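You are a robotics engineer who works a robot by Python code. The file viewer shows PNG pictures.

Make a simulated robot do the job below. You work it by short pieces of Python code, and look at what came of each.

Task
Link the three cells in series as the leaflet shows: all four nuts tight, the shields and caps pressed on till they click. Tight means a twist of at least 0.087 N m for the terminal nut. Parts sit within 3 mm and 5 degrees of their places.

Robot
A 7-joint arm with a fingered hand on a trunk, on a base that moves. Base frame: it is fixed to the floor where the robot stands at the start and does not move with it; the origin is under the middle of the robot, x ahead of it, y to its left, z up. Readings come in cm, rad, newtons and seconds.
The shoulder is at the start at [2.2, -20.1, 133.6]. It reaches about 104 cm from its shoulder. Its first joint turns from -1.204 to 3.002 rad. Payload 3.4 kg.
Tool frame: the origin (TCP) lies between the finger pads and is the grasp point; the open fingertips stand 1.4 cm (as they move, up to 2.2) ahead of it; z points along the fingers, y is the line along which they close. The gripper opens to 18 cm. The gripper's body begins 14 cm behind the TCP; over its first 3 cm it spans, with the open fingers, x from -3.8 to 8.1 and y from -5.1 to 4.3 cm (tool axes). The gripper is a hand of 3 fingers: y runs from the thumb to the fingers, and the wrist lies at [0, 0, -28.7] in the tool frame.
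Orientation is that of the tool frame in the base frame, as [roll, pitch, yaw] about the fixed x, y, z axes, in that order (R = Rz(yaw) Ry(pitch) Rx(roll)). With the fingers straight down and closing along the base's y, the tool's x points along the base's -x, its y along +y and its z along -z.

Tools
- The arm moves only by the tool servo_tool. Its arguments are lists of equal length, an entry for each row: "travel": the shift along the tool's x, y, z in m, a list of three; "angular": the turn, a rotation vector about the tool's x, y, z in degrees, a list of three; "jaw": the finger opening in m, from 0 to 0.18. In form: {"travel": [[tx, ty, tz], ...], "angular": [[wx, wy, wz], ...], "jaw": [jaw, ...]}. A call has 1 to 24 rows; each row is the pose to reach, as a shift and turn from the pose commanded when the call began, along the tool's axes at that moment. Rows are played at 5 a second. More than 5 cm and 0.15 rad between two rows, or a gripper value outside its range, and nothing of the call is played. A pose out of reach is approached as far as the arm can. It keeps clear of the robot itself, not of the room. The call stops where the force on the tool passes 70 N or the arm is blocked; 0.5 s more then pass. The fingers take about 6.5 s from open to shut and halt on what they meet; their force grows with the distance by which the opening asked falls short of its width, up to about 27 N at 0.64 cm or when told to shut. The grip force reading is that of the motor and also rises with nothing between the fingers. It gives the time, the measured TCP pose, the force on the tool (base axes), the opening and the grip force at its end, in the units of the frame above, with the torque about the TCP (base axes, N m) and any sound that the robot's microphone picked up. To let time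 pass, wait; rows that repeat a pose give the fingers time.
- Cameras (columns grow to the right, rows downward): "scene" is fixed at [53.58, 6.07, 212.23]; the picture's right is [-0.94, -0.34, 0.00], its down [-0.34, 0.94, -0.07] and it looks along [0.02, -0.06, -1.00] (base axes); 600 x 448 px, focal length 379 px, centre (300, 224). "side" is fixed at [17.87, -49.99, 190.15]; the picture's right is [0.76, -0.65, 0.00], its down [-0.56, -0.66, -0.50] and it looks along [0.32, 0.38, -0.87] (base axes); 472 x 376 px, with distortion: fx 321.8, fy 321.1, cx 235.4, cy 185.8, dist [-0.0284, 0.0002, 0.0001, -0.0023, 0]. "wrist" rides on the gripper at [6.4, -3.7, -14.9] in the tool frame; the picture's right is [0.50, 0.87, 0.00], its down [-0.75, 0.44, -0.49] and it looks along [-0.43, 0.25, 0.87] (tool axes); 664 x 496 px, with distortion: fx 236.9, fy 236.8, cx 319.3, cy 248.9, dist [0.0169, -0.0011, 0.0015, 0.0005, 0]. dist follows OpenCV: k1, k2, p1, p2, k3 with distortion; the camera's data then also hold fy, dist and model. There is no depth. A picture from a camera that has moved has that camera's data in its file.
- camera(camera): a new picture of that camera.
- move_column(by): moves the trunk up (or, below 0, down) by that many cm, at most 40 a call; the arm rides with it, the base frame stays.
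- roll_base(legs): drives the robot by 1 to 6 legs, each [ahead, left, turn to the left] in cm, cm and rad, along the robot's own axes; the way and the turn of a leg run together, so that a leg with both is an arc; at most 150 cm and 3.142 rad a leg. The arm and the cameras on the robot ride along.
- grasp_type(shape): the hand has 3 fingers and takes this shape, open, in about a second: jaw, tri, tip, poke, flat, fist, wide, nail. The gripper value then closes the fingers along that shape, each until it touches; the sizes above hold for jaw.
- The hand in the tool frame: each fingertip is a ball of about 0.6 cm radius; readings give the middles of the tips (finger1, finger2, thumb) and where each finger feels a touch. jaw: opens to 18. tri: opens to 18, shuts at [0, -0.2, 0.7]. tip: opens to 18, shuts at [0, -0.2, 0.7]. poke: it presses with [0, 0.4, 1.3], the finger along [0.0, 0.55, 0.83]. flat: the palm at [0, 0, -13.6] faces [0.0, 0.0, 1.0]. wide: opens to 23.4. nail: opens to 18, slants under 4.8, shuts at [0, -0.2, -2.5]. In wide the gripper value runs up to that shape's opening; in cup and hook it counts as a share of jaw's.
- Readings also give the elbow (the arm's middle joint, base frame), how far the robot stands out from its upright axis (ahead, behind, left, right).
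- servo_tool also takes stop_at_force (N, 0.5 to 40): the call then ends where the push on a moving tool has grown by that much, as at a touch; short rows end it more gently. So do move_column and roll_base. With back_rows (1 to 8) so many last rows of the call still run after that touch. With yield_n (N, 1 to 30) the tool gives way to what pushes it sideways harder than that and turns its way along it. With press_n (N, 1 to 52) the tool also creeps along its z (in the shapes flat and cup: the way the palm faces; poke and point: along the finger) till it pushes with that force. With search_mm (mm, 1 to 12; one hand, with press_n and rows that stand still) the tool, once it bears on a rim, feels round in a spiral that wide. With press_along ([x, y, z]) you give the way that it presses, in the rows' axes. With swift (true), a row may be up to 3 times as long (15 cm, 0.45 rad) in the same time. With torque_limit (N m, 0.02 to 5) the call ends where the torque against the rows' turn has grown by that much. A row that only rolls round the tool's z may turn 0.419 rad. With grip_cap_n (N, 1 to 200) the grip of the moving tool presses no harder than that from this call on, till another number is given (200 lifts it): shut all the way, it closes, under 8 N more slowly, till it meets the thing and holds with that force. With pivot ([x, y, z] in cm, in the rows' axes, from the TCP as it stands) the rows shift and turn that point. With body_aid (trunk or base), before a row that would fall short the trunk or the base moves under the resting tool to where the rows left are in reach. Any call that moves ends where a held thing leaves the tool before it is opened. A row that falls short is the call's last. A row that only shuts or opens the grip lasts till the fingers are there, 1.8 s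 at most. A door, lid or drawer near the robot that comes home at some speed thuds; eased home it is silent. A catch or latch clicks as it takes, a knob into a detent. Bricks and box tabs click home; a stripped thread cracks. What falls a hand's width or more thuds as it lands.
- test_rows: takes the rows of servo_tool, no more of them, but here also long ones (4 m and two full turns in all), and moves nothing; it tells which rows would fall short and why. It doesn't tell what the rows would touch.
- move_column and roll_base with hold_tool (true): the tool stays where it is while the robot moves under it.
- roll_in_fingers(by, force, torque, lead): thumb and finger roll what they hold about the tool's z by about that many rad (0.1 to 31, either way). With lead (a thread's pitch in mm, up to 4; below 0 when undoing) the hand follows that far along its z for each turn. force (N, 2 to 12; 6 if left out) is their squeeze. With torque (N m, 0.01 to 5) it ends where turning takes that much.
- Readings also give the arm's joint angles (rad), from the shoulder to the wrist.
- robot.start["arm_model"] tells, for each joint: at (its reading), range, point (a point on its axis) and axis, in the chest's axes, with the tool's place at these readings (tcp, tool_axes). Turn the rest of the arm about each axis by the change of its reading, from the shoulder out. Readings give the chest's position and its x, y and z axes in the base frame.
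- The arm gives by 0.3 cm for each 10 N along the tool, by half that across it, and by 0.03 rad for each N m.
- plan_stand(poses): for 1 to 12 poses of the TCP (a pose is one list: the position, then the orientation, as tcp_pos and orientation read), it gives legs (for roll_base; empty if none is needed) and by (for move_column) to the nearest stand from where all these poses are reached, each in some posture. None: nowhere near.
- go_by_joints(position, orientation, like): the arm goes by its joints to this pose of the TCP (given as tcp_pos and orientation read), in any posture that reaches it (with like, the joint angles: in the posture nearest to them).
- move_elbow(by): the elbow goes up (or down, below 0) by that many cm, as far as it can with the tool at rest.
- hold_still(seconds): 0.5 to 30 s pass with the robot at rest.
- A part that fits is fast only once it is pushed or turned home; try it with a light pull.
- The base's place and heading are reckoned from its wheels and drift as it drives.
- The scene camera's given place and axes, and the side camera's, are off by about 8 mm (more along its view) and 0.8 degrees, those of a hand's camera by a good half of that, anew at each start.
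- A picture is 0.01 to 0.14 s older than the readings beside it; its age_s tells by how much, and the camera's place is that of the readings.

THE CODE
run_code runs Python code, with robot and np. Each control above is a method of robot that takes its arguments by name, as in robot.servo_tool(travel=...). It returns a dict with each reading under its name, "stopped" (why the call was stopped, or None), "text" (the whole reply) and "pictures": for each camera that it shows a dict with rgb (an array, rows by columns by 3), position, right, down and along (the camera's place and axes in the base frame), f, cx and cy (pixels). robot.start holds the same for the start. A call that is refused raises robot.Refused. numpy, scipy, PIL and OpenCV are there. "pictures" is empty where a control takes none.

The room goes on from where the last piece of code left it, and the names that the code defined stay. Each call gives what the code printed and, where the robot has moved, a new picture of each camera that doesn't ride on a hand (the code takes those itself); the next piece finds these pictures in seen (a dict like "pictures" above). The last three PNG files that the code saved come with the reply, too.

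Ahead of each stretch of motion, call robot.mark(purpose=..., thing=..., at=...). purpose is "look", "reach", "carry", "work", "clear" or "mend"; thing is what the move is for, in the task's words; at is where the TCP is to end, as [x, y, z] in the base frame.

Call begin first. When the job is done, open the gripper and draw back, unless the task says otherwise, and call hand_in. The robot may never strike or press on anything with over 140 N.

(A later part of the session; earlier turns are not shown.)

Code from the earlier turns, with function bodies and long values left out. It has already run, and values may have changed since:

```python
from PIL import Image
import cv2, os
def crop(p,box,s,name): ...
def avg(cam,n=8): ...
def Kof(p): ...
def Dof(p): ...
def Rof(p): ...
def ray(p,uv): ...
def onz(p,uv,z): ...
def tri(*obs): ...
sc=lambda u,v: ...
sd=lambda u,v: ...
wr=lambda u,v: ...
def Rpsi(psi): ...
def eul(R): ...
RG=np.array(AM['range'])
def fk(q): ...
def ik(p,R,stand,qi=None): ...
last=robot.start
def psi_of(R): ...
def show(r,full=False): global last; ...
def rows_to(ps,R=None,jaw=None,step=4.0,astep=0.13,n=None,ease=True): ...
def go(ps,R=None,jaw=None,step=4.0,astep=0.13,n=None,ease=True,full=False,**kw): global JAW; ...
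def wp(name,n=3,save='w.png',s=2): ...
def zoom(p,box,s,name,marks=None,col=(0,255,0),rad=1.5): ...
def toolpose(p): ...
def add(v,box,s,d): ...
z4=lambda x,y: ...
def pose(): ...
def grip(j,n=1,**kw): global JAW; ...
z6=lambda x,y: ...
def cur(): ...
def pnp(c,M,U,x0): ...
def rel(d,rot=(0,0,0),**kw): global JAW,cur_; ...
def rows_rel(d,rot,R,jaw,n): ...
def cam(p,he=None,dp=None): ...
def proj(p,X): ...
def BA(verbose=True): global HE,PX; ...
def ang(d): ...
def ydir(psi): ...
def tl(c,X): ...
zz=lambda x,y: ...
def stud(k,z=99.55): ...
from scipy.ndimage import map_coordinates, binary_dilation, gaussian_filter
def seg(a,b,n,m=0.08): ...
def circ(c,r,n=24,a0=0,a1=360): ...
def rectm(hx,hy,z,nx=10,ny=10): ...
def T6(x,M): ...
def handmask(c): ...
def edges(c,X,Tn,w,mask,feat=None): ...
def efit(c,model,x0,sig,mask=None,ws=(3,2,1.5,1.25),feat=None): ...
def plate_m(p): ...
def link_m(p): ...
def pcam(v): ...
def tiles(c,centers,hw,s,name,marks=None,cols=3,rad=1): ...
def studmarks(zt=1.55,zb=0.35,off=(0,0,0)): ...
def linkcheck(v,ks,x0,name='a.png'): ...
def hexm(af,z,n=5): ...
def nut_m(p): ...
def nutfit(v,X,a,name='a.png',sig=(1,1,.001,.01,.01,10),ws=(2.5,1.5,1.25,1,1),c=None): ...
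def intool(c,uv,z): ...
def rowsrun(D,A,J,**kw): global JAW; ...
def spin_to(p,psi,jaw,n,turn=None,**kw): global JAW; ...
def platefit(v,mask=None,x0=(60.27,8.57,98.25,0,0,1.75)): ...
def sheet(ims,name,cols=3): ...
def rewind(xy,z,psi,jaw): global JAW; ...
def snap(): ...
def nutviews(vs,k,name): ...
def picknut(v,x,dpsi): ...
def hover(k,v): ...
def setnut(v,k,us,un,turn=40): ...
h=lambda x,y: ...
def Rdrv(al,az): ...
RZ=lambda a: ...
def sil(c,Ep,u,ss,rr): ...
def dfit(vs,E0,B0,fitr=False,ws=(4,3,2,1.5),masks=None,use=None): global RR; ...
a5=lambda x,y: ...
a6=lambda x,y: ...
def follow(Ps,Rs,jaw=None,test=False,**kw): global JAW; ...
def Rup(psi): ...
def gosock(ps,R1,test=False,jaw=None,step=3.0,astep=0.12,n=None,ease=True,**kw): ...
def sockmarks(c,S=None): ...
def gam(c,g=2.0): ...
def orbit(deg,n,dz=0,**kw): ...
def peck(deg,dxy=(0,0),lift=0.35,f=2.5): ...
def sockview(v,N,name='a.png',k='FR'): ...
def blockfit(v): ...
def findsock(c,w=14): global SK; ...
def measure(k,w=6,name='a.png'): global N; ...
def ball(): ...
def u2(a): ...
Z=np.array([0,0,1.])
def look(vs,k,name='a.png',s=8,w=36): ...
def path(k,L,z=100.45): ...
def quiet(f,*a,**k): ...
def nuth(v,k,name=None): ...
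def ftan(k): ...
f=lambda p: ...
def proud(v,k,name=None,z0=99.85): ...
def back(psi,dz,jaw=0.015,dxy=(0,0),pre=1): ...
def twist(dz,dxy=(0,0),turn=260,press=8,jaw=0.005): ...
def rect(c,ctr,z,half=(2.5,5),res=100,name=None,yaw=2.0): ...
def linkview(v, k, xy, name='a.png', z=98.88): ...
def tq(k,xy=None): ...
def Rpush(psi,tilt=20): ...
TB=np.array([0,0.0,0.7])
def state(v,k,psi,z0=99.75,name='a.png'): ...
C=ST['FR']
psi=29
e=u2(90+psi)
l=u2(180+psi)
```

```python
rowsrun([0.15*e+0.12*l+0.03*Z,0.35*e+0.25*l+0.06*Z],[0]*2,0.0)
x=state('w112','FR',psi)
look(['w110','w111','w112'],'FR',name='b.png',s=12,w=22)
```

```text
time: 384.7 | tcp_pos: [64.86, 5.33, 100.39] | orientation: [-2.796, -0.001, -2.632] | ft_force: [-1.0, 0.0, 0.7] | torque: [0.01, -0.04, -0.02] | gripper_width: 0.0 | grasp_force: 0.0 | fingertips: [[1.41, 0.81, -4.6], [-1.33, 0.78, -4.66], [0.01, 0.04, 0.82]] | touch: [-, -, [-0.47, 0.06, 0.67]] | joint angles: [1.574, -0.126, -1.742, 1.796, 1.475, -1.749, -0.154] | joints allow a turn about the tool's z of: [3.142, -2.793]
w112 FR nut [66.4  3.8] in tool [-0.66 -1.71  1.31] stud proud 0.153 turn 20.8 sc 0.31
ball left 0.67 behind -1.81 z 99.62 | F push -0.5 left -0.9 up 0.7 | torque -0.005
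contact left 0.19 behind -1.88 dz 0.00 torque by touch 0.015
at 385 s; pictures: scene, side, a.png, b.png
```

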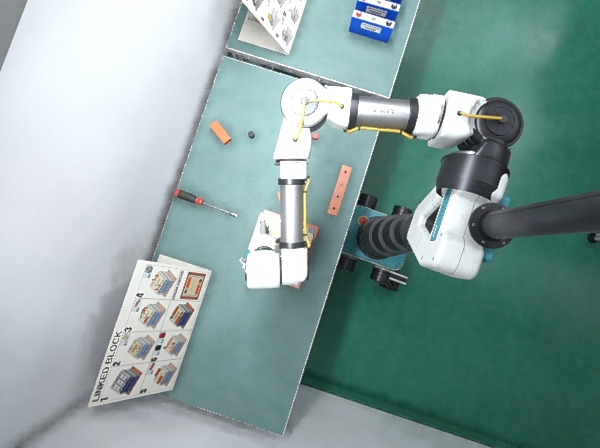

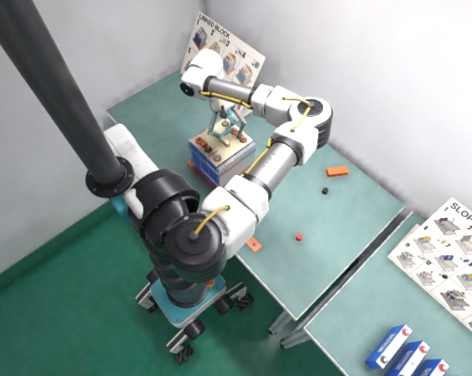

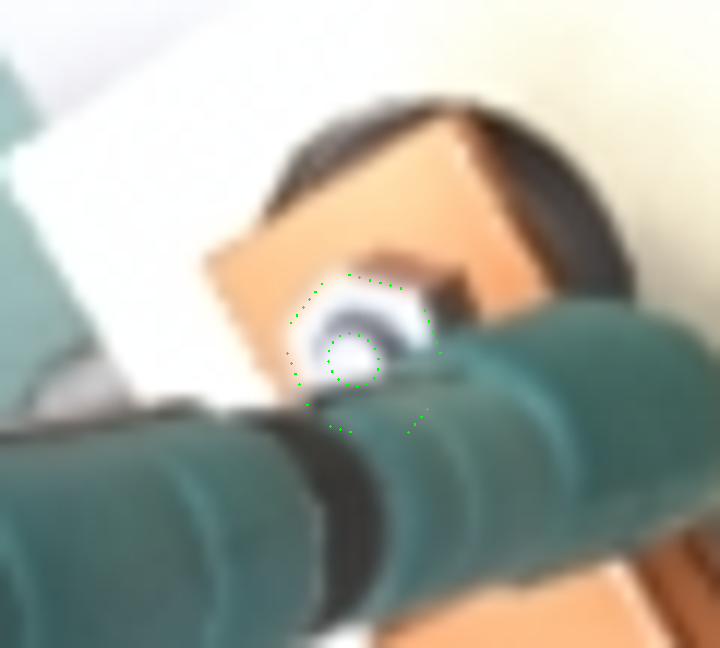

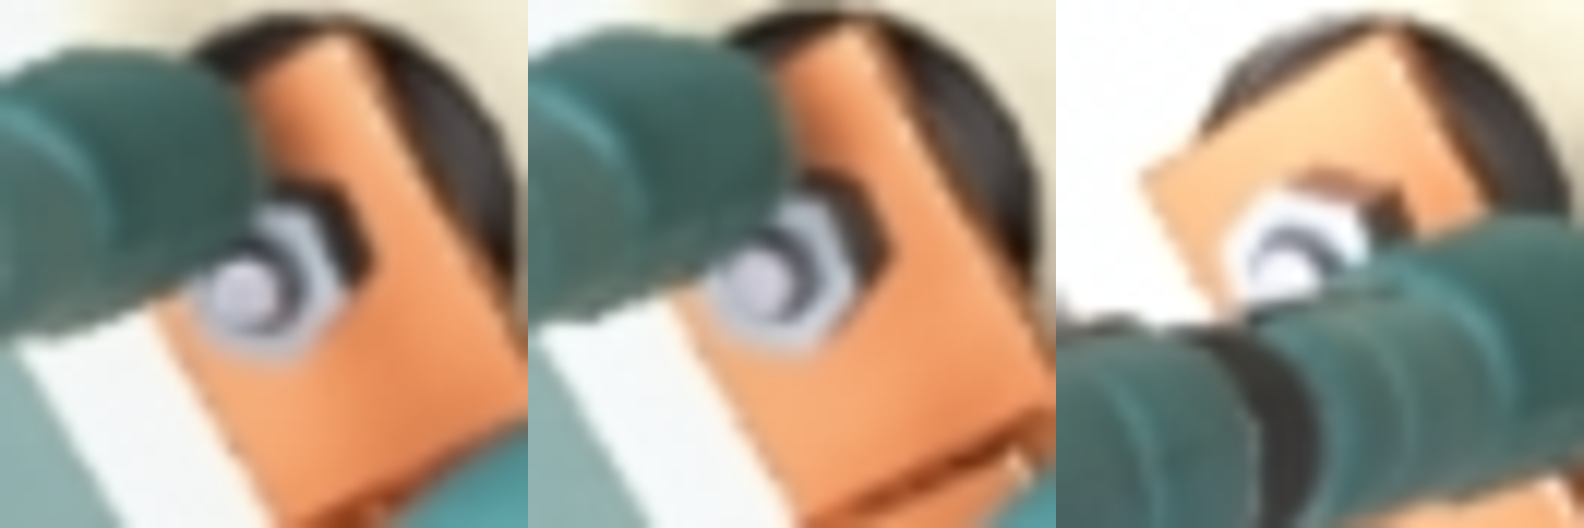

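```python
def state(v,k,th,z0=99.75,name='a.png'):
    # th: world direction of the push
    wp(v,4,save=None);c=cam(v);sg=[1,1,.0001,.001,.001,.001]
    x,_=proud(v,k,name,z0);B=c['T']+c['RT']@c['tips'][2];e=u2(th);l=u2(90+th);d=B-x[:3]
    F=np.array(last.get('mean force',last['ft_force']))
    print('ball left %.2f behind %.2f z %.2f | F push %.1f left %.1f up %.1f'%(d@l,-d@e,B[2],-F@e,-F@l,F[2]),'| torque',tq(k,x[:2]+np.array(last['tcp_pos'][:2])-c['T'][:2]))
    tc=last.get('touch')
    if tc is not None and tc[2] is not None and not isinstance(tc[2],str):
        P=c['T']+c['RT']@np.array(tc[2])-x[:3];print('contact left %.2f behind %.2f dz %.2f torque by touch %.3f'%(P@l,-P@e,P[2],(P[0]*F[1]-P[1]*F[0])/100))
    return x,d
psi=34;th=145+psi;R=Rpush(psi,17);e=u2(th);l=u2(th+90);ey=u2(90+psi);ex=u2(180+psi)
t0=cur()[0];tb=C+0.36*l-1.35*e-R@TB
go([t0+[-0.25,-0.3,0.9],t0+[0.4,-0.9,1.4],tb+100.9*Z+0.2*e,tb+99.70*Z],R,0.0,n=9)
x,d=state('w113','FR',th)
```

```text
time: 387.5 | tcp_pos: [67.68, 3.61, 100.43] | orientation: [-2.838, 0.003, -2.552] | ft_force: [0.7, 0.3, 0.3] | torque: [0.0, -0.04, 0.03] | gripper_width: 0.0 | grasp_force: 0.1 | fingertips: [[1.41, 0.81, -4.6], [-1.33, 0.78, -4.66], [-0.02, 0.0, 0.66]] | joint angles: [1.581, -0.038, -1.749, 1.822, 1.436, -1.689, -0.293] | joints allow a turn about the tool's z of: [3.316, -2.618]
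w113 FR nut [66.36  3.83] in tool [0.9  1.09 0.26] stud proud 0.128 turn 18.2 sc 0.26
ball left 0.43 behind 1.42 z 99.70 | F push 0.7 left 0.3 up 0.3 | torque 0.036
at 388 s; pictures: scene, side, a.png
```

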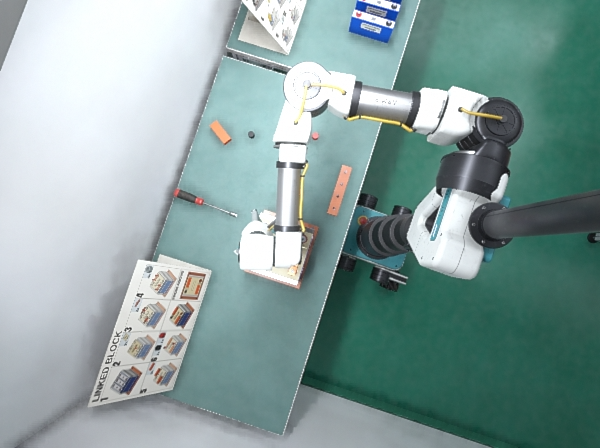

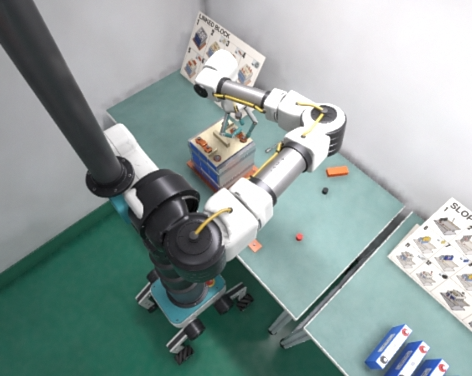

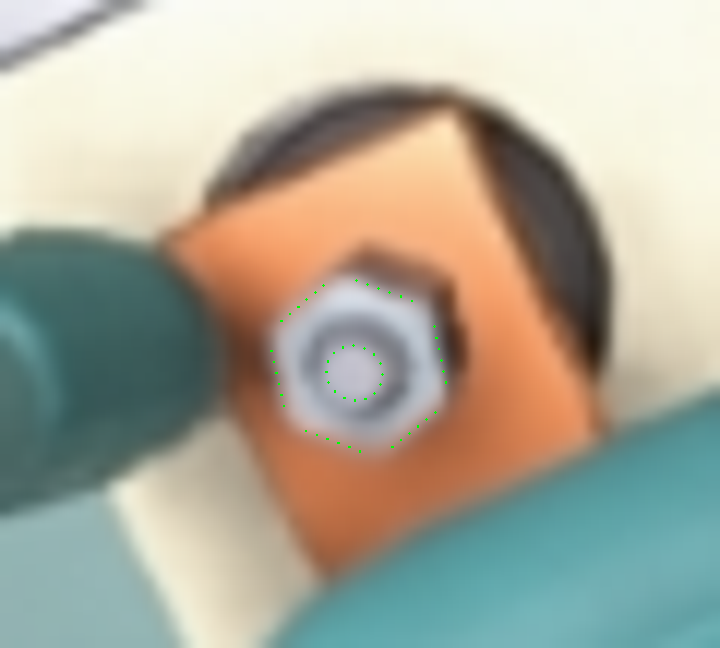

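```python
th=175;e=u2(th);l=u2(th+90)
rowsrun([0.22*e,0.42*e,0.42*e+0.3*ey+0.16*ex,0.42*e+0.6*ey+0.32*ex,0.42*e+0.9*ey+0.52*ex],[0]*5,0.0)
x,d=state('w114','FR',th)
```

```text
time: 389.1 | tcp_pos: [66.69, 3.79, 100.5] | orientation: [-2.834, 0.009, -2.552] | ft_force: [7.4, -2.7, 3.0] | torque: [-0.05, -0.08, 0.02] | gripper_width: 0.0 | grasp_force: 0.0 | fingertips: [[1.41, 0.81, -4.6], [-1.33, 0.78, -4.66], [0.0, -0.58, 0.99]] | touch: [-, -, [0.15, -0.15, 1.01]] | joint angles: [1.581, -0.054, -1.744, 1.841, 1.44, -1.703, -0.258] | joints allow a turn about the tool's z of: [3.316, -2.618]
w114 FR nut [66.44  3.7 ] in tool [0.28 0.28 0.74] stud proud 0.173 turn 19.4 sc 0.32
ball left 0.52 behind 0.78 z 99.77 | F push 7.6 left -2.0 up 3.0 | torque 0.004
contact left 0.30 behind 0.41 dz -0.13 torque by touch 0.014
at 389 s; pictures: scene, side, a.png
```

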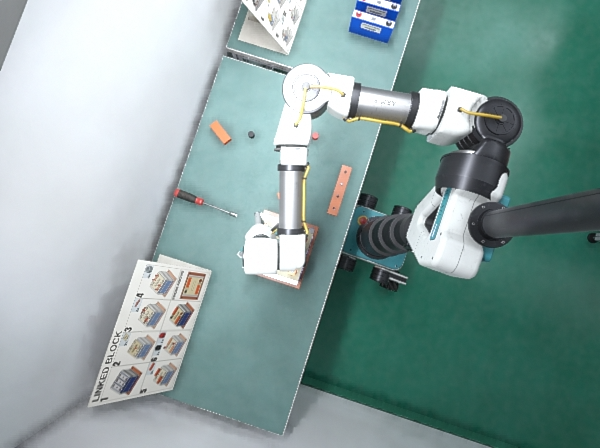

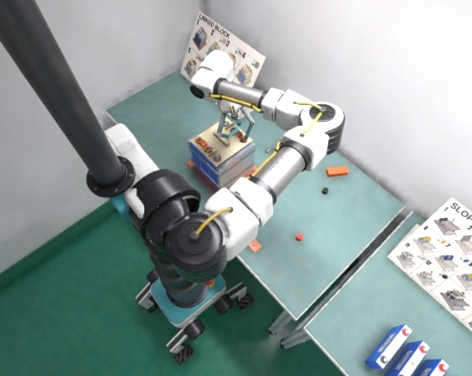

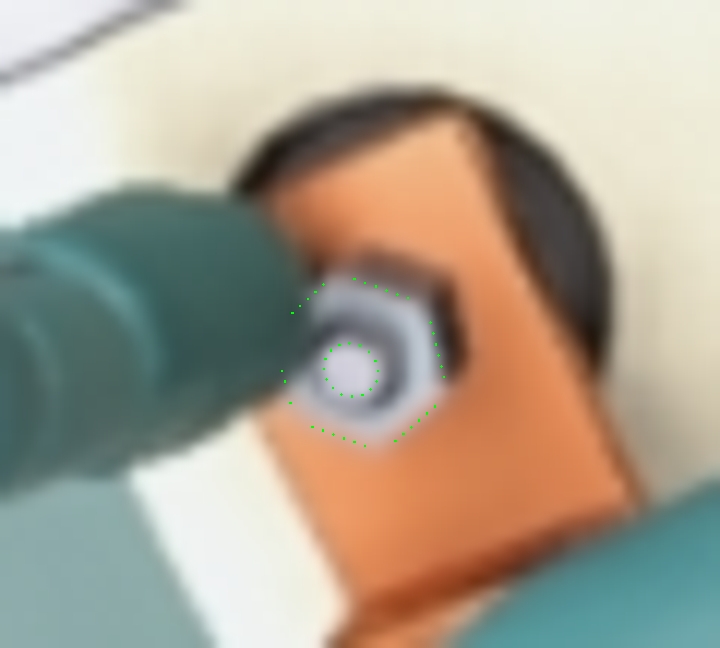

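```python
D=0.5*ey+0.55*ex-0.22*Z
rowsrun([D/3-0.05*Z,D*2/3-0.04*Z,D],[0]*3,0.0)
x,d=state('w115','FR',th)
```

```text
time: 390.3 | tcp_pos: [65.48, 3.54, 100.31] | orientation: [-2.832, -0.001, -2.554] | ft_force: [-6.3, -8.5, 0.3] | torque: [0.12, 0.0, 0.03] | gripper_width: 0.0 | grasp_force: 0.0 | fingertips: [[1.41, 0.81, -4.6], [-1.33, 0.78, -4.66], [0.05, 0.25, 0.62]] | touch: [-, -, [-0.41, 0.31, 1.16]] | joint angles: [1.576, -0.059, -1.747, 1.855, 1.447, -1.709, -0.237] | joints allow a turn about the tool's z of: [3.316, -2.618]
w115 FR nut [66.58  3.82] in tool [-1.03 -0.36  0.65] stud proud -0.017 turn 44.9 sc 0.44
ball left 0.21 behind -1.21 z 99.59 | F push -5.5 left -9.0 up 0.3 | torque 0.12
contact left 0.01 behind -0.78 dz -0.69 torque by touch 0.070
at 390 s; pictures: scene, side, a.png
```

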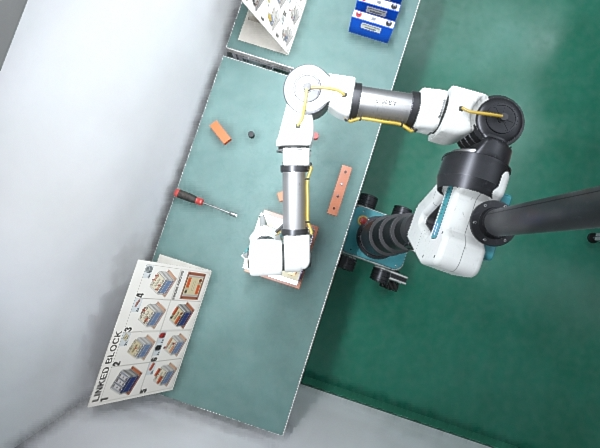

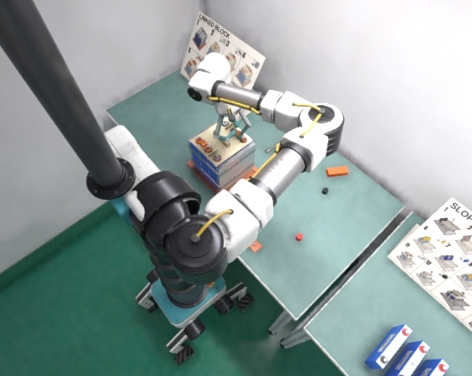

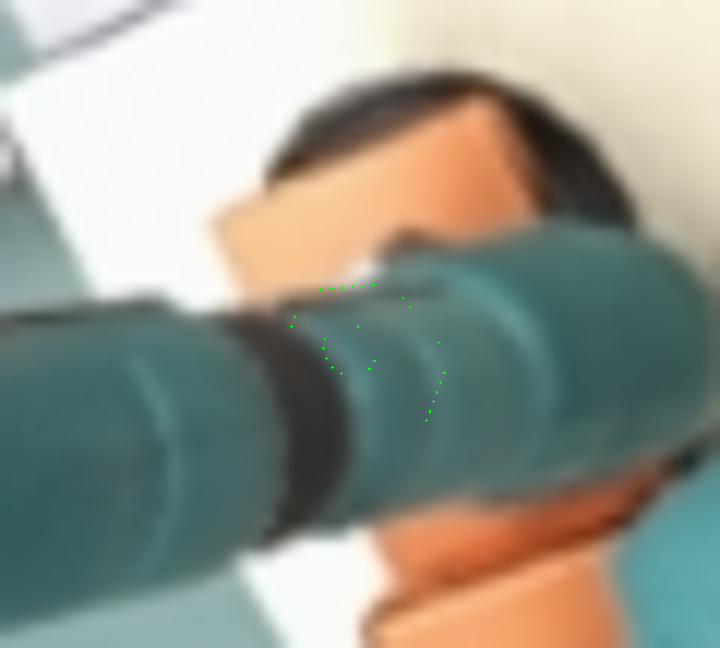

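```python
rowsrun([[-0.4,-0.45,0.1],[-0.5,-0.6,0.8],[-0.5,-0.7,1.8]],[0]*3,0.0)
wp('w116',4,save=None);c=cam('w116')
def onx(c,uv,x=0):
    o,d=ray(c,uv);o=tl(c,o);d=d@c['RT'];return (o+d*(x-o[0])/d[0]).round(2)
zoom(c,(190,205,350,295),9,'a.png',proj(c,c['T']+c['tips'][2:]@c['RT'].T))
# thumb seen square on (plane x=0)
ys=np.arange(-9,2,0.01);zs=np.arange(-9,2,0.01);Y,Zz=np.meshgrid(ys,zs)
P=c['T']+np.c_[0*Y.ravel(),Y.ravel(),Zz.ravel()]@c['RT'].T;u=proj(c,P).reshape(*Y.shape,2).astype(np.float32)-0.5
Image.fromarray(cv2.remap(c['rgb'],u[...,0],u[...,1],cv2.INTER_CUBIC)).save('b.png')
look(['w116'],'FR',name='c.png',s=12,w=30)
```

```text
time: 391.4 | tcp_pos: [65.25, 3.42, 101.97] | orientation: [-2.839, 0.005, -2.549] | ft_force: [0.1, 0.4, 0.5] | torque: [-0.05, 0.02, 0.02] | gripper_width: 0.0 | grasp_force: 0.0 | fingertips: [[1.41, 0.81, -4.6], [-1.33, 0.78, -4.66], [-0.01, 0.06, 0.69]] | joint angles: [1.597, -0.037, -1.717, 1.899, 1.47, -1.723, -0.225] | joints allow a turn about the tool's z of: [3.316, -2.618]
at 391 s; pictures: scene, side, a.png, b.png, c.png
```

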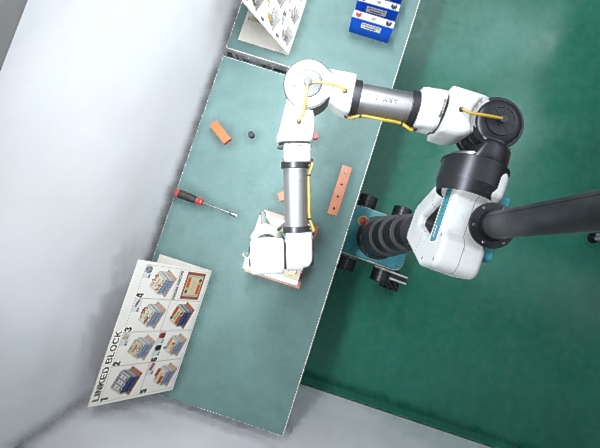

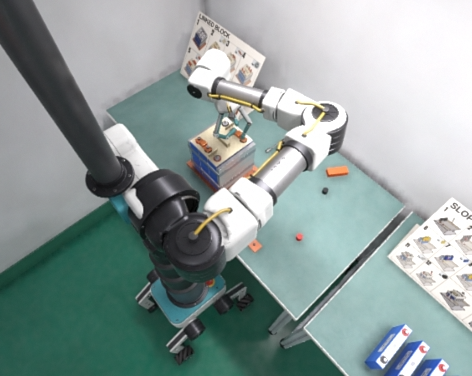

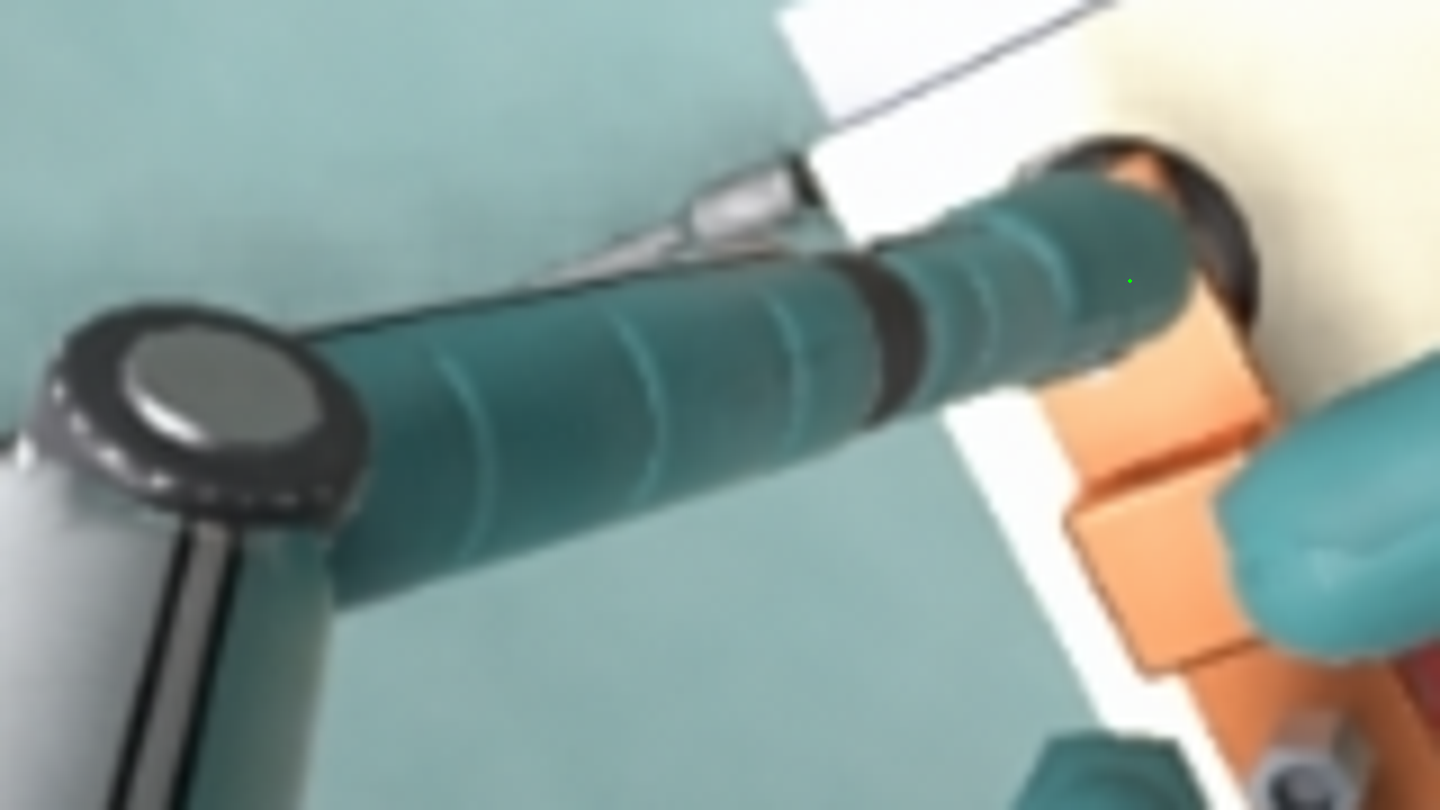

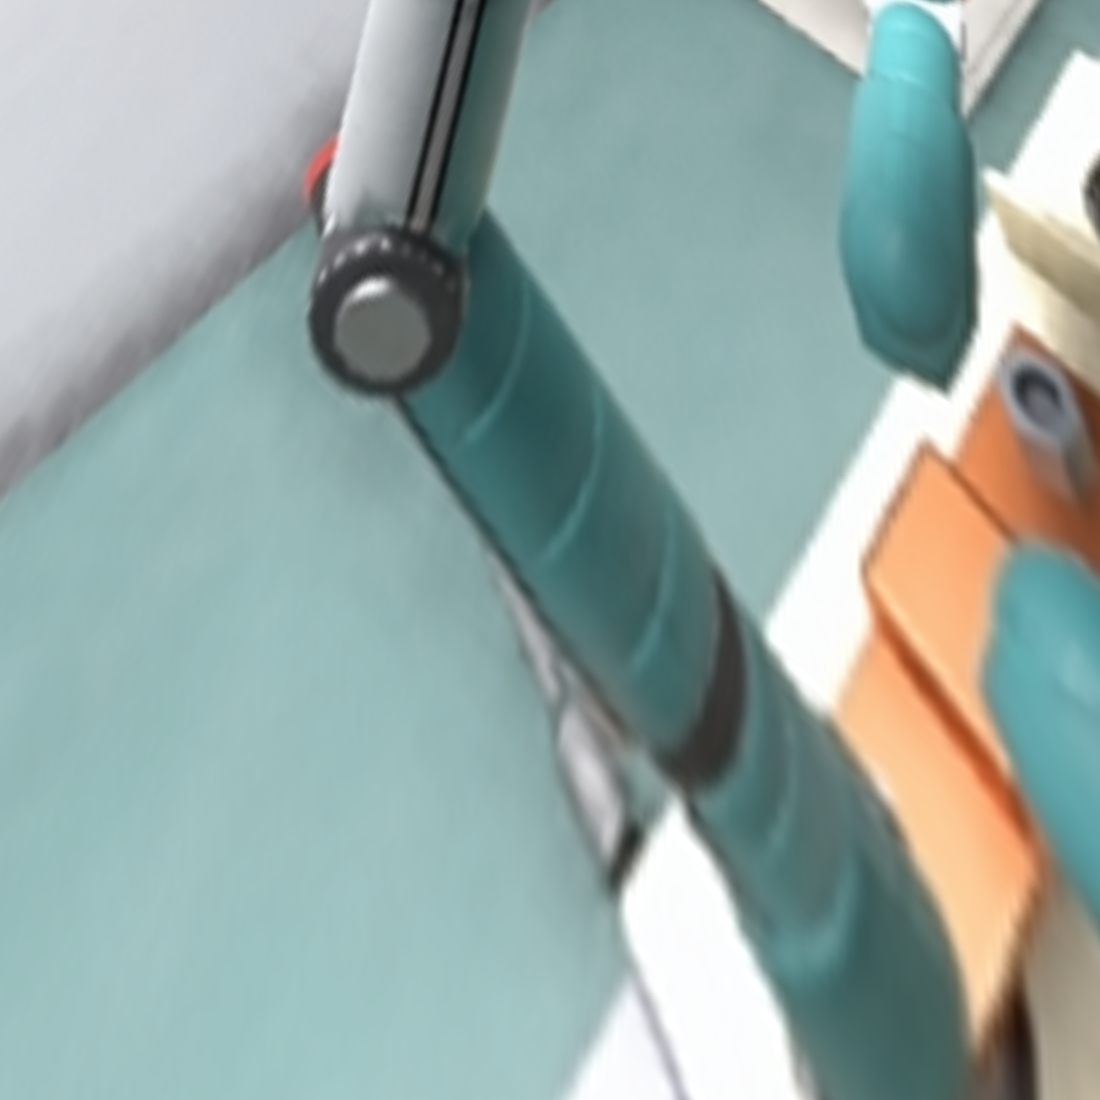

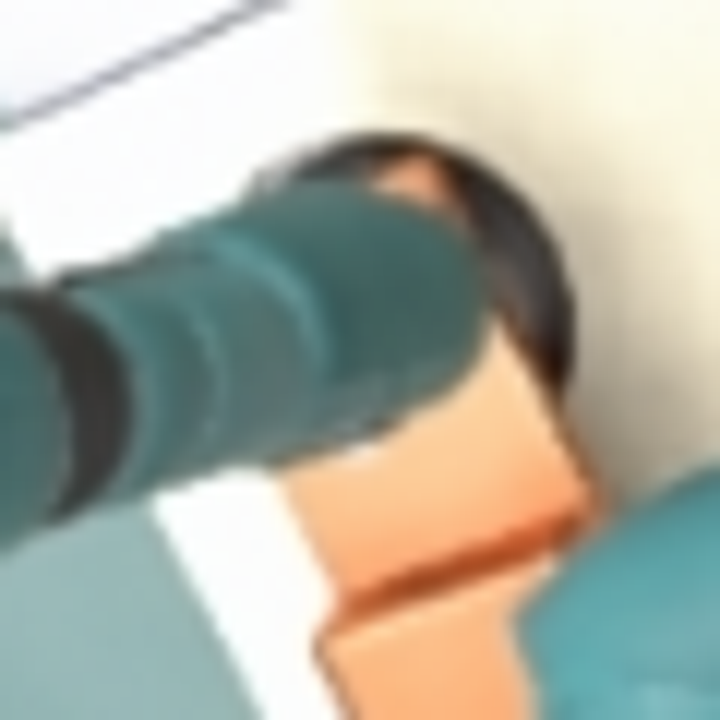

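```python
print(RG)
th=168;psi=th-90;R=Rpush(psi,-22);e=u2(th);l=u2(th+90)
tb=C+0.15*l-1.5*e-R@TB
rw=rows_to([tb+101.2*Z+0.6*e,tb+100.3*Z],R,0.0,astep=0.12);print(robot.test_rows(**rw)['text'])
go([tb+101.2*Z+0.6*e,tb+100.3*Z],R,0.0,astep=0.12)
x,d=state('w117','FR',th)
```

```text
[[-1.152  2.967]
 [-0.401  2.566]
 [-2.566  2.566]
 [ 0.035  2.513]
 [-2.862  2.862]
 [-2.007  2.007]
 [-3.002  3.002]]
every row is in reach
fingertips at the last pose, as now bent (base frame): [[68.6, 1.7, 105.5], [69.2, 4.4, 105.5], [67.7, 3.3, 100.3]]
time: 394.0 | tcp_pos: [67.83, 3.37, 101.07] | orientation: [2.755, -0.001, -1.782] | ft_force: [-0.3, 0.2, 0.6] | torque: [-0.01, 0.01, 0.04] | gripper_width: 0.0 | grasp_force: 0.1 | fingertips: [[1.41, 0.81, -4.6], [-1.33, 0.78, -4.66], [-0.01, 0.06, 0.69]] | joint angles: [1.414, 0.134, -1.466, 1.555, 1.791, -1.63, -1.496] | joints allow a turn about the tool's z of: [5.061, -1.396]
w117 FR nut [66.32  3.75] in tool [-0.08  0.97  1.72] stud proud -0.118 turn 6.3 sc 0.39
ball left 0.07 behind 1.23 z 100.36 | F push -0.3 left 0.1 up 0.6 | torque 0.042
at 394 s; pictures: scene, side, a.png
```

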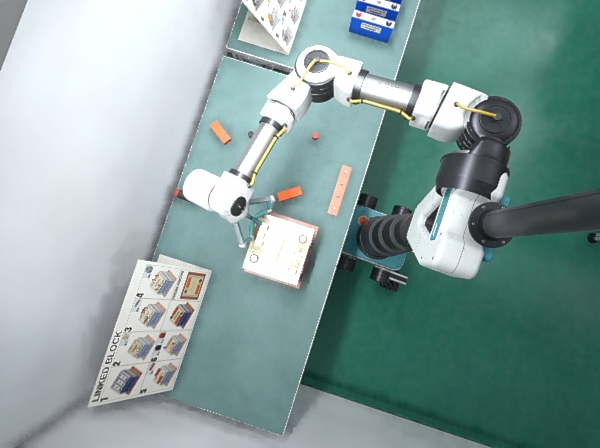

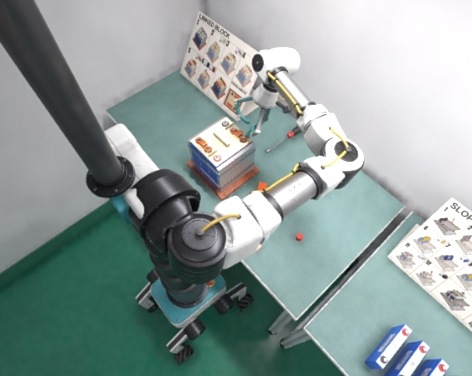

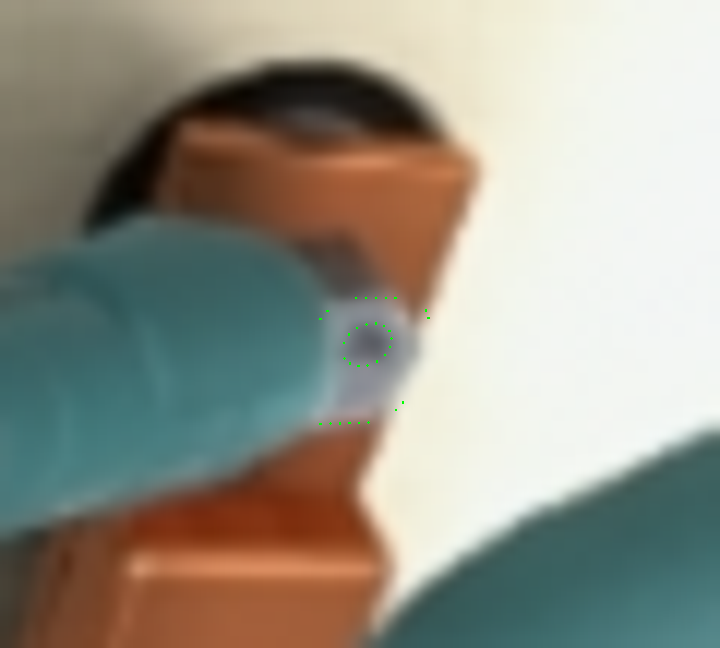

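```python
rowsrun([-0.35*Z-0.1*e,-0.7*Z-0.15*e,-0.76*Z-0.15*e],[0]*3,0.0)
x,d=state('w118','FR',th)
im,f=rect(cam('w118'),x,99.75,half=(2.2,2.6),res=170,yaw=0);im.save('b.png')
```

```text
time: 394.7 | tcp_pos: [68.0, 3.2, 100.34] | orientation: [2.751, -0.002, -1.781] | ft_force: [0.1, -0.3, 0.5] | torque: [-0.02, 0.0, 0.0] | gripper_width: 0.0 | grasp_force: 0.0 | fingertips: [[1.41, 0.81, -4.6], [-1.33, 0.78, -4.66], [-0.01, 0.06, 0.69]] | joint angles: [1.403, 0.133, -1.471, 1.543, 1.782, -1.625, -1.508] | joints allow a turn about the tool's z of: [5.061, -1.396]
w118 FR nut [66.4   3.72] in tool [-0.17  1.32  1.12] stud proud -0.093 turn 20.0 sc 0.28
ball left 0.16 behind 1.33 z 99.67 | F push 0.2 left -0.3 up 0.5 | torque -0.004
at 395 s; pictures: scene, side, a.png, b.png
```

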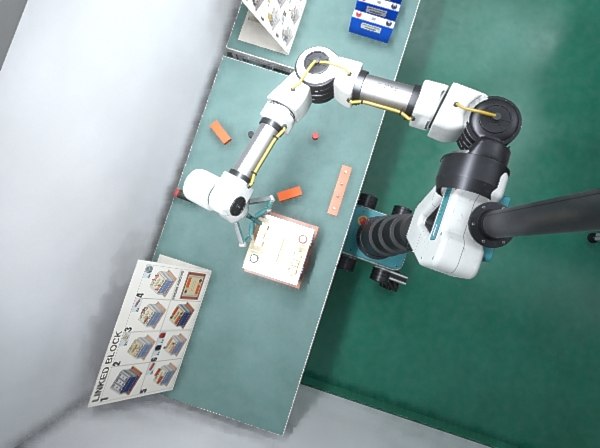

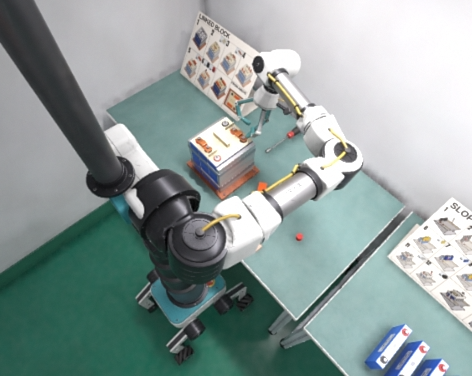

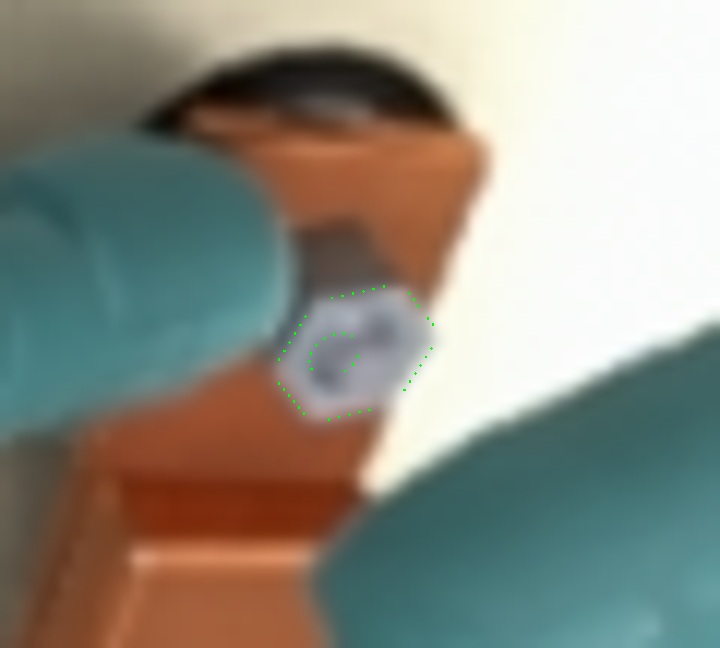

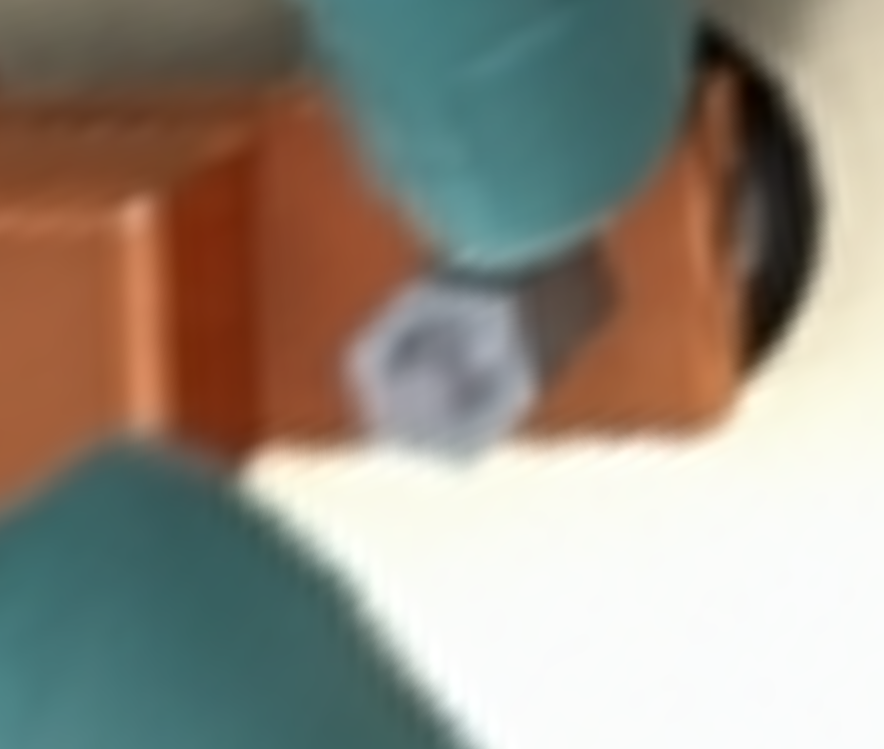

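```python
rowsrun([s*(1.8*e-0.05*Z) for s in(0.2,0.42,0.64,0.85,1)],[0]*5,0.0)
x,d=state('w119','FR',th)
```

```text
time: 396.3 | tcp_pos: [67.01, 3.39, 100.76] | orientation: [2.764, 0.002, -1.787] | ft_force: [13.6, -2.5, 7.4] | torque: [-0.01, -0.15, 0.02] | gripper_width: 0.0 | grasp_force: 0.0 | fingertips: [[1.41, 0.81, -4.6], [-1.33, 0.78, -4.66], [0.07, -0.53, 0.83]] | touch: [-, -, [0.01, -0.43, 1.25]] | joint angles: [1.421, 0.143, -1.482, 1.6, 1.787, -1.602, -1.461] | joints allow a turn about the tool's z of: [5.061, -1.396]
w119 FR nut [66.39  3.82] in tool [-0.22  0.3   1.18] stud proud 0.019 turn 23.8 sc 0.33
ball left 0.30 behind 0.90 z 99.77 | F push 13.8 left 0.4 up 7.4 | torque 0.054
contact left 0.24 behind 0.65 dz -0.33 torque by touch 0.035
at 396 s; pictures: scene, side, a.png
```

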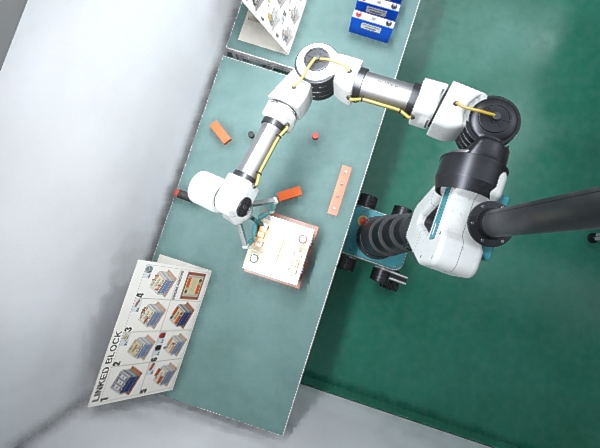

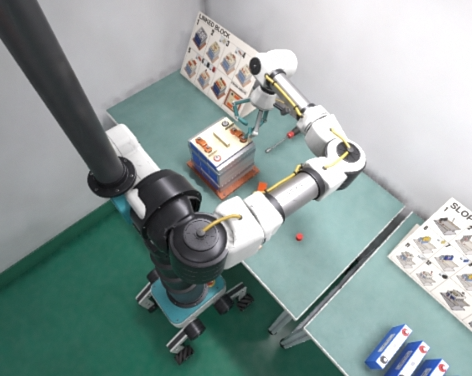

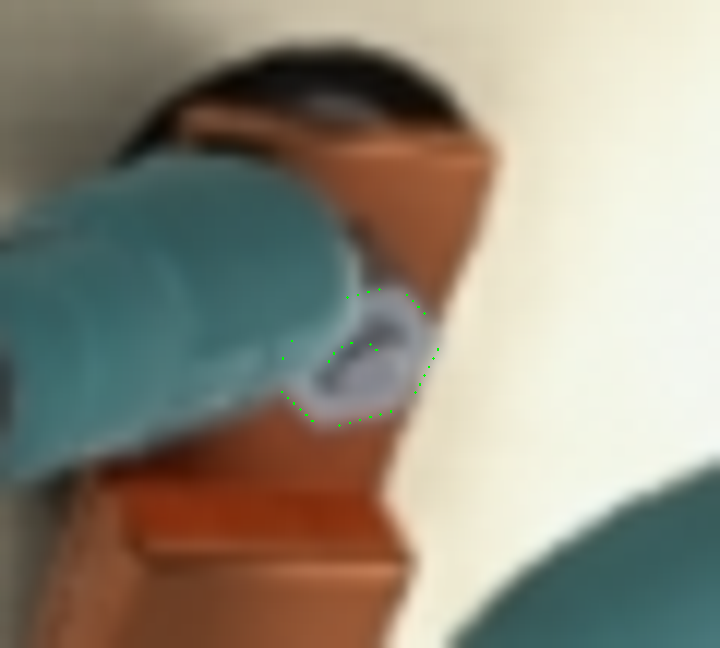

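```python
D=1.25*e+0.35*Z
rowsrun([s*D-0.1*l for s in(0.35,0.7,1)],[0]*3,0.0)
x,d=state('w120','FR',th)
```

```text
time: 397.5 | tcp_pos: [66.64, 3.47, 101.07] | orientation: [2.775, 0.002, -1.791] | ft_force: [26.9, -5.5, 6.2] | torque: [-0.09, -0.42, 0.0] | gripper_width: 0.0 | grasp_force: 0.1 | fingertips: [[1.41, 0.81, -4.6], [-1.33, 0.78, -4.66], [-0.03, -0.94, 1.1]] | touch: [-, -, [0.07, -0.8, 1.23]] | joint angles: [1.424, 0.147, -1.482, 1.635, 1.778, -1.599, -1.424] | joints allow a turn about the tool's z of: [5.061, -1.571]
w120 FR nut [66.38  3.76] in tool [-0.2  -0.18  1.27] stud proud 0.184 turn 28.0 sc 0.33
ball left 0.18 behind 0.77 z 99.64 | F push 27.5 left 0.2 up 6.2 | torque 0.057
contact left 0.28 behind 0.59 dz -0.19 torque by touch 0.077
at 397 s; pictures: scene, side, a.png
```

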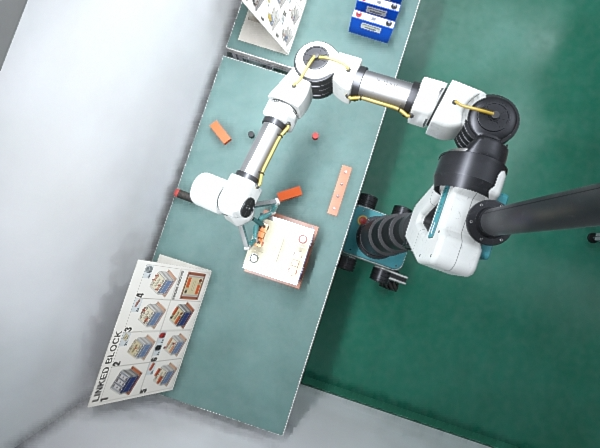

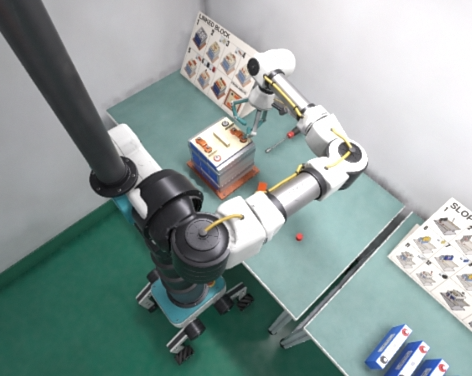

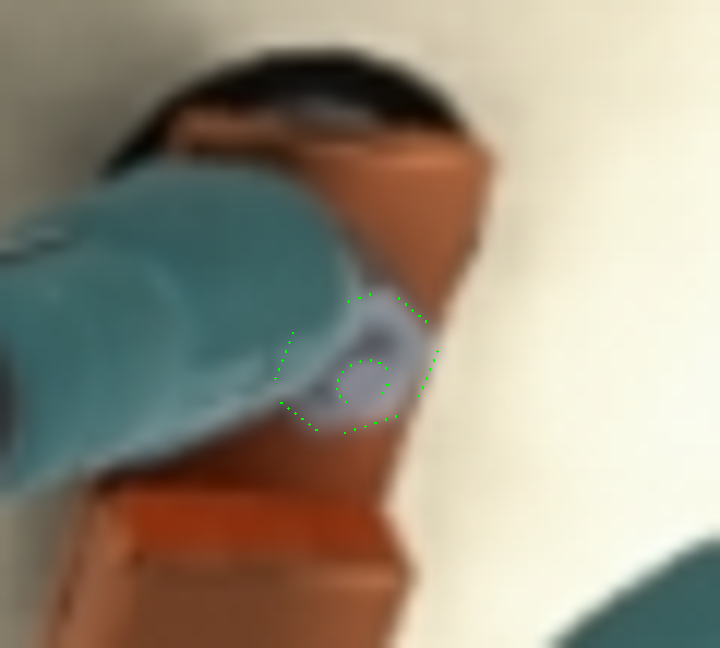

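```python
D=0.85*e+0.22*Z
rowsrun([s*D for s in(0.4,0.75,1)],[0]*3,0.0)
x,d=state('w121','FR',th)
```

```text
time: 398.4 | tcp_pos: [66.3, 3.64, 101.03] | orientation: [2.782, 0.002, -1.794] | ft_force: [34.1, -4.9, 3.8] | torque: [-0.08, -0.54, 0.05] | gripper_width: 0.0 | grasp_force: 0.0 | fingertips: [[1.41, 0.81, -4.6], [-1.33, 0.78, -4.66], [0.07, -1.35, 1.07]] | touch: [-, -, [-0.08, -1.24, 1.12]] | joint angles: [1.426, 0.155, -1.48, 1.665, 1.773, -1.593, -1.4] | joints allow a turn about the tool's z of: [4.887, -1.571]
w121 FR nut [66.29  3.71] in tool [-0.08 -0.49  1.18] stud proud 0.173 turn 58.0 sc 0.42
ball left 0.16 behind 0.84 z 99.55 | F push 34.4 left 2.3 up 3.8 | torque 0.078
contact left 0.01 behind 0.72 dz -0.21 torque by touch 0.020
at 398 s; pictures: scene, side, a.png
```

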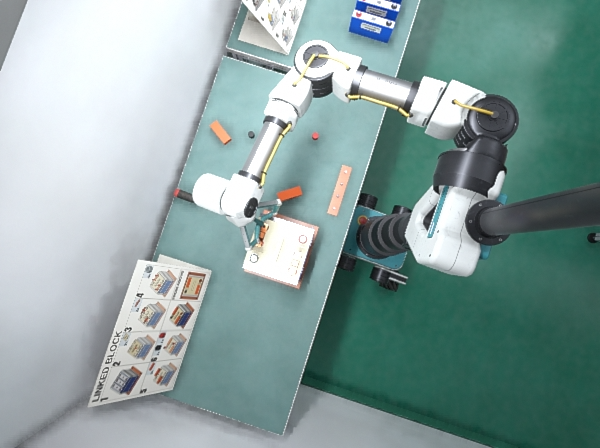

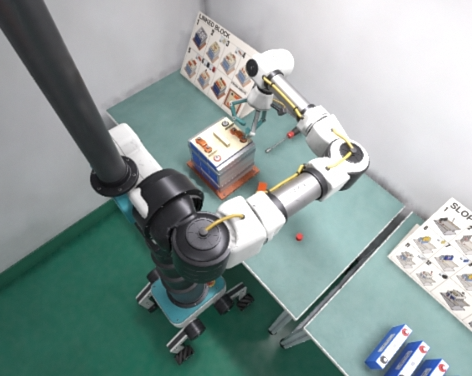

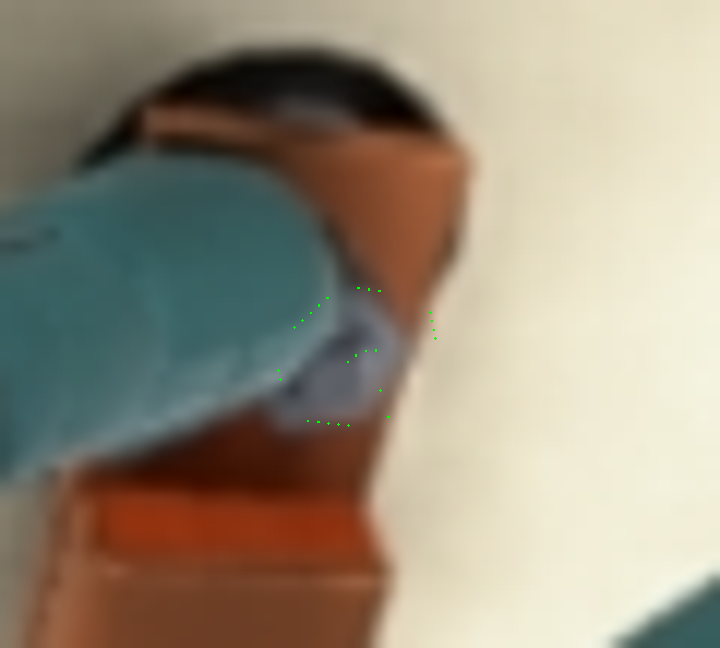

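```python
def shift(v,v0,ctr):
    # world shift of the scene in view v against view v0, by the link and plate round the nut
    out=[]
    for w in(v0,v):
        c=cam(w);im,_=rect(c,ctr,98.7,half=(2.6,2.6),res=40,yaw=0);q=dict(c);q['rgb']=np.repeat(handmask(c)[...,None].astype(np.uint8)*255,3,2)
        mk,_=rect(q,ctr,98.7,half=(2.6,2.6),res=40,yaw=0);a=np.array(im).astype(np.float32)
        g=cv2.GaussianBlur(np.log(a+20),(0,0),1.5);G=np.sqrt(cv2.Sobel(g,cv2.CV_32F,1,0)**2+cv2.Sobel(g,cv2.CV_32F,0,1)**2).sum(2);out.append((G,np.array(mk)[...,0]<50))
    (A,ma),(B,mb)=out;m=ma&mb;m[:16]=m[-16:]=False;m[:,:16]=m[:,-16:]=False;I,J=np.nonzero(m)
    f=lambda s:-np.corrcoef(A[I,J],map_coordinates(B,[I+s[0],J+s[1]],order=1))[0,1]
    s0=min(((i,j) for i in range(-12,13,3) for j in range(-12,13,3)),key=f)
    from scipy.optimize import minimize
    r=minimize(f,np.array(s0)+0.3,method='Nelder-Mead',options=dict(initial_simplex=np.array(s0)+np.array([[-1,-1],[1.5,0],[0,1.5]])))
    return np.r_[-r.x/40,0],-r.fun
def lever(v,v0,x0,th,F=None,T=None):
    s,q=shift(v,v0,x0);N=np.array(x0[:3])+s;c=cam(v);e=u2(th);l=u2(th+90);B=c['T']+c['RT']@(c['tips'][2]*[0,1,1])-N
    F=np.array(last['ft_force']) if F is None else np.array(F);T=last['torque'][2] if T is None else T;d=c['T']-N
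    print(v,'q %.2f ball left %.2f behind %.2f | push %.1f left %.1f up %.1f | twist by lever %.3f, by sensor %.3f'%(q,B@l,-B@e,-F@e,-F@l,F[2],(-F@e*(B@l)-F@l*0.5)/100,T+(d[0]*F[1]-d[1]*F[0])/100))
    return B@l
X0=np.array([66.40,3.72,99.75])
lever('w119','w118',X0,th,[13.6,-2.5,7.4],0.02);lever('w120','w118',X0,th,[26.9,-5.5,6.2],0.0);lever('w121','w118',X0,th)
```

```text
w119 q 0.93 ball left 0.22 behind 0.89 | push 13.8 left 0.4 up 7.4 | twist by lever 0.033, by sensor 0.054
w120 q 0.88 ball left 0.21 behind 0.75 | push 27.5 left 0.2 up 6.2 | twist by lever 0.058, by sensor 0.057
w121 q 0.84 ball left 0.21 behind 0.67 | push 34.4 left 2.3 up 3.8 | twist by lever 0.082, by sensor 0.113
at 398 s; pictures: none, as the robot has not moved
```

```python
D=0.25*e+0.28*l
rowsrun([s*D for s in(0.5,1)],[0]*2,0.0)
wp('w122',4,save=None);lever('w122','w118',X0,th);look(['w118','w121','w122'],'FR',s=10,w=26)
```

```text
time: 400.1 | tcp_pos: [64.19, 3.59, 100.84] | orientation: [2.753, -0.001, -1.784] | ft_force: [-0.2, -0.9, -0.1] | torque: [0.03, 0.01, 0.0] | gripper_width: 0.0 | grasp_force: 0.1 | fingertips: [[1.41, 0.81, -4.6], [-1.33, 0.78, -4.66], [0.01, -0.01, 0.69]] | joint angles: [1.408, 0.164, -1.48, 1.688, 1.794, -1.592, -1.398] | joints allow a turn about the tool's z of: [4.887, -1.571]
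w122 q 0.91 ball left 0.60 behind -2.50 | push -0.0 left -0.9 up -0.1 | twist by lever -0.005, by sensor 0.021
at 400 s; pictures: scene, side, a.png
```

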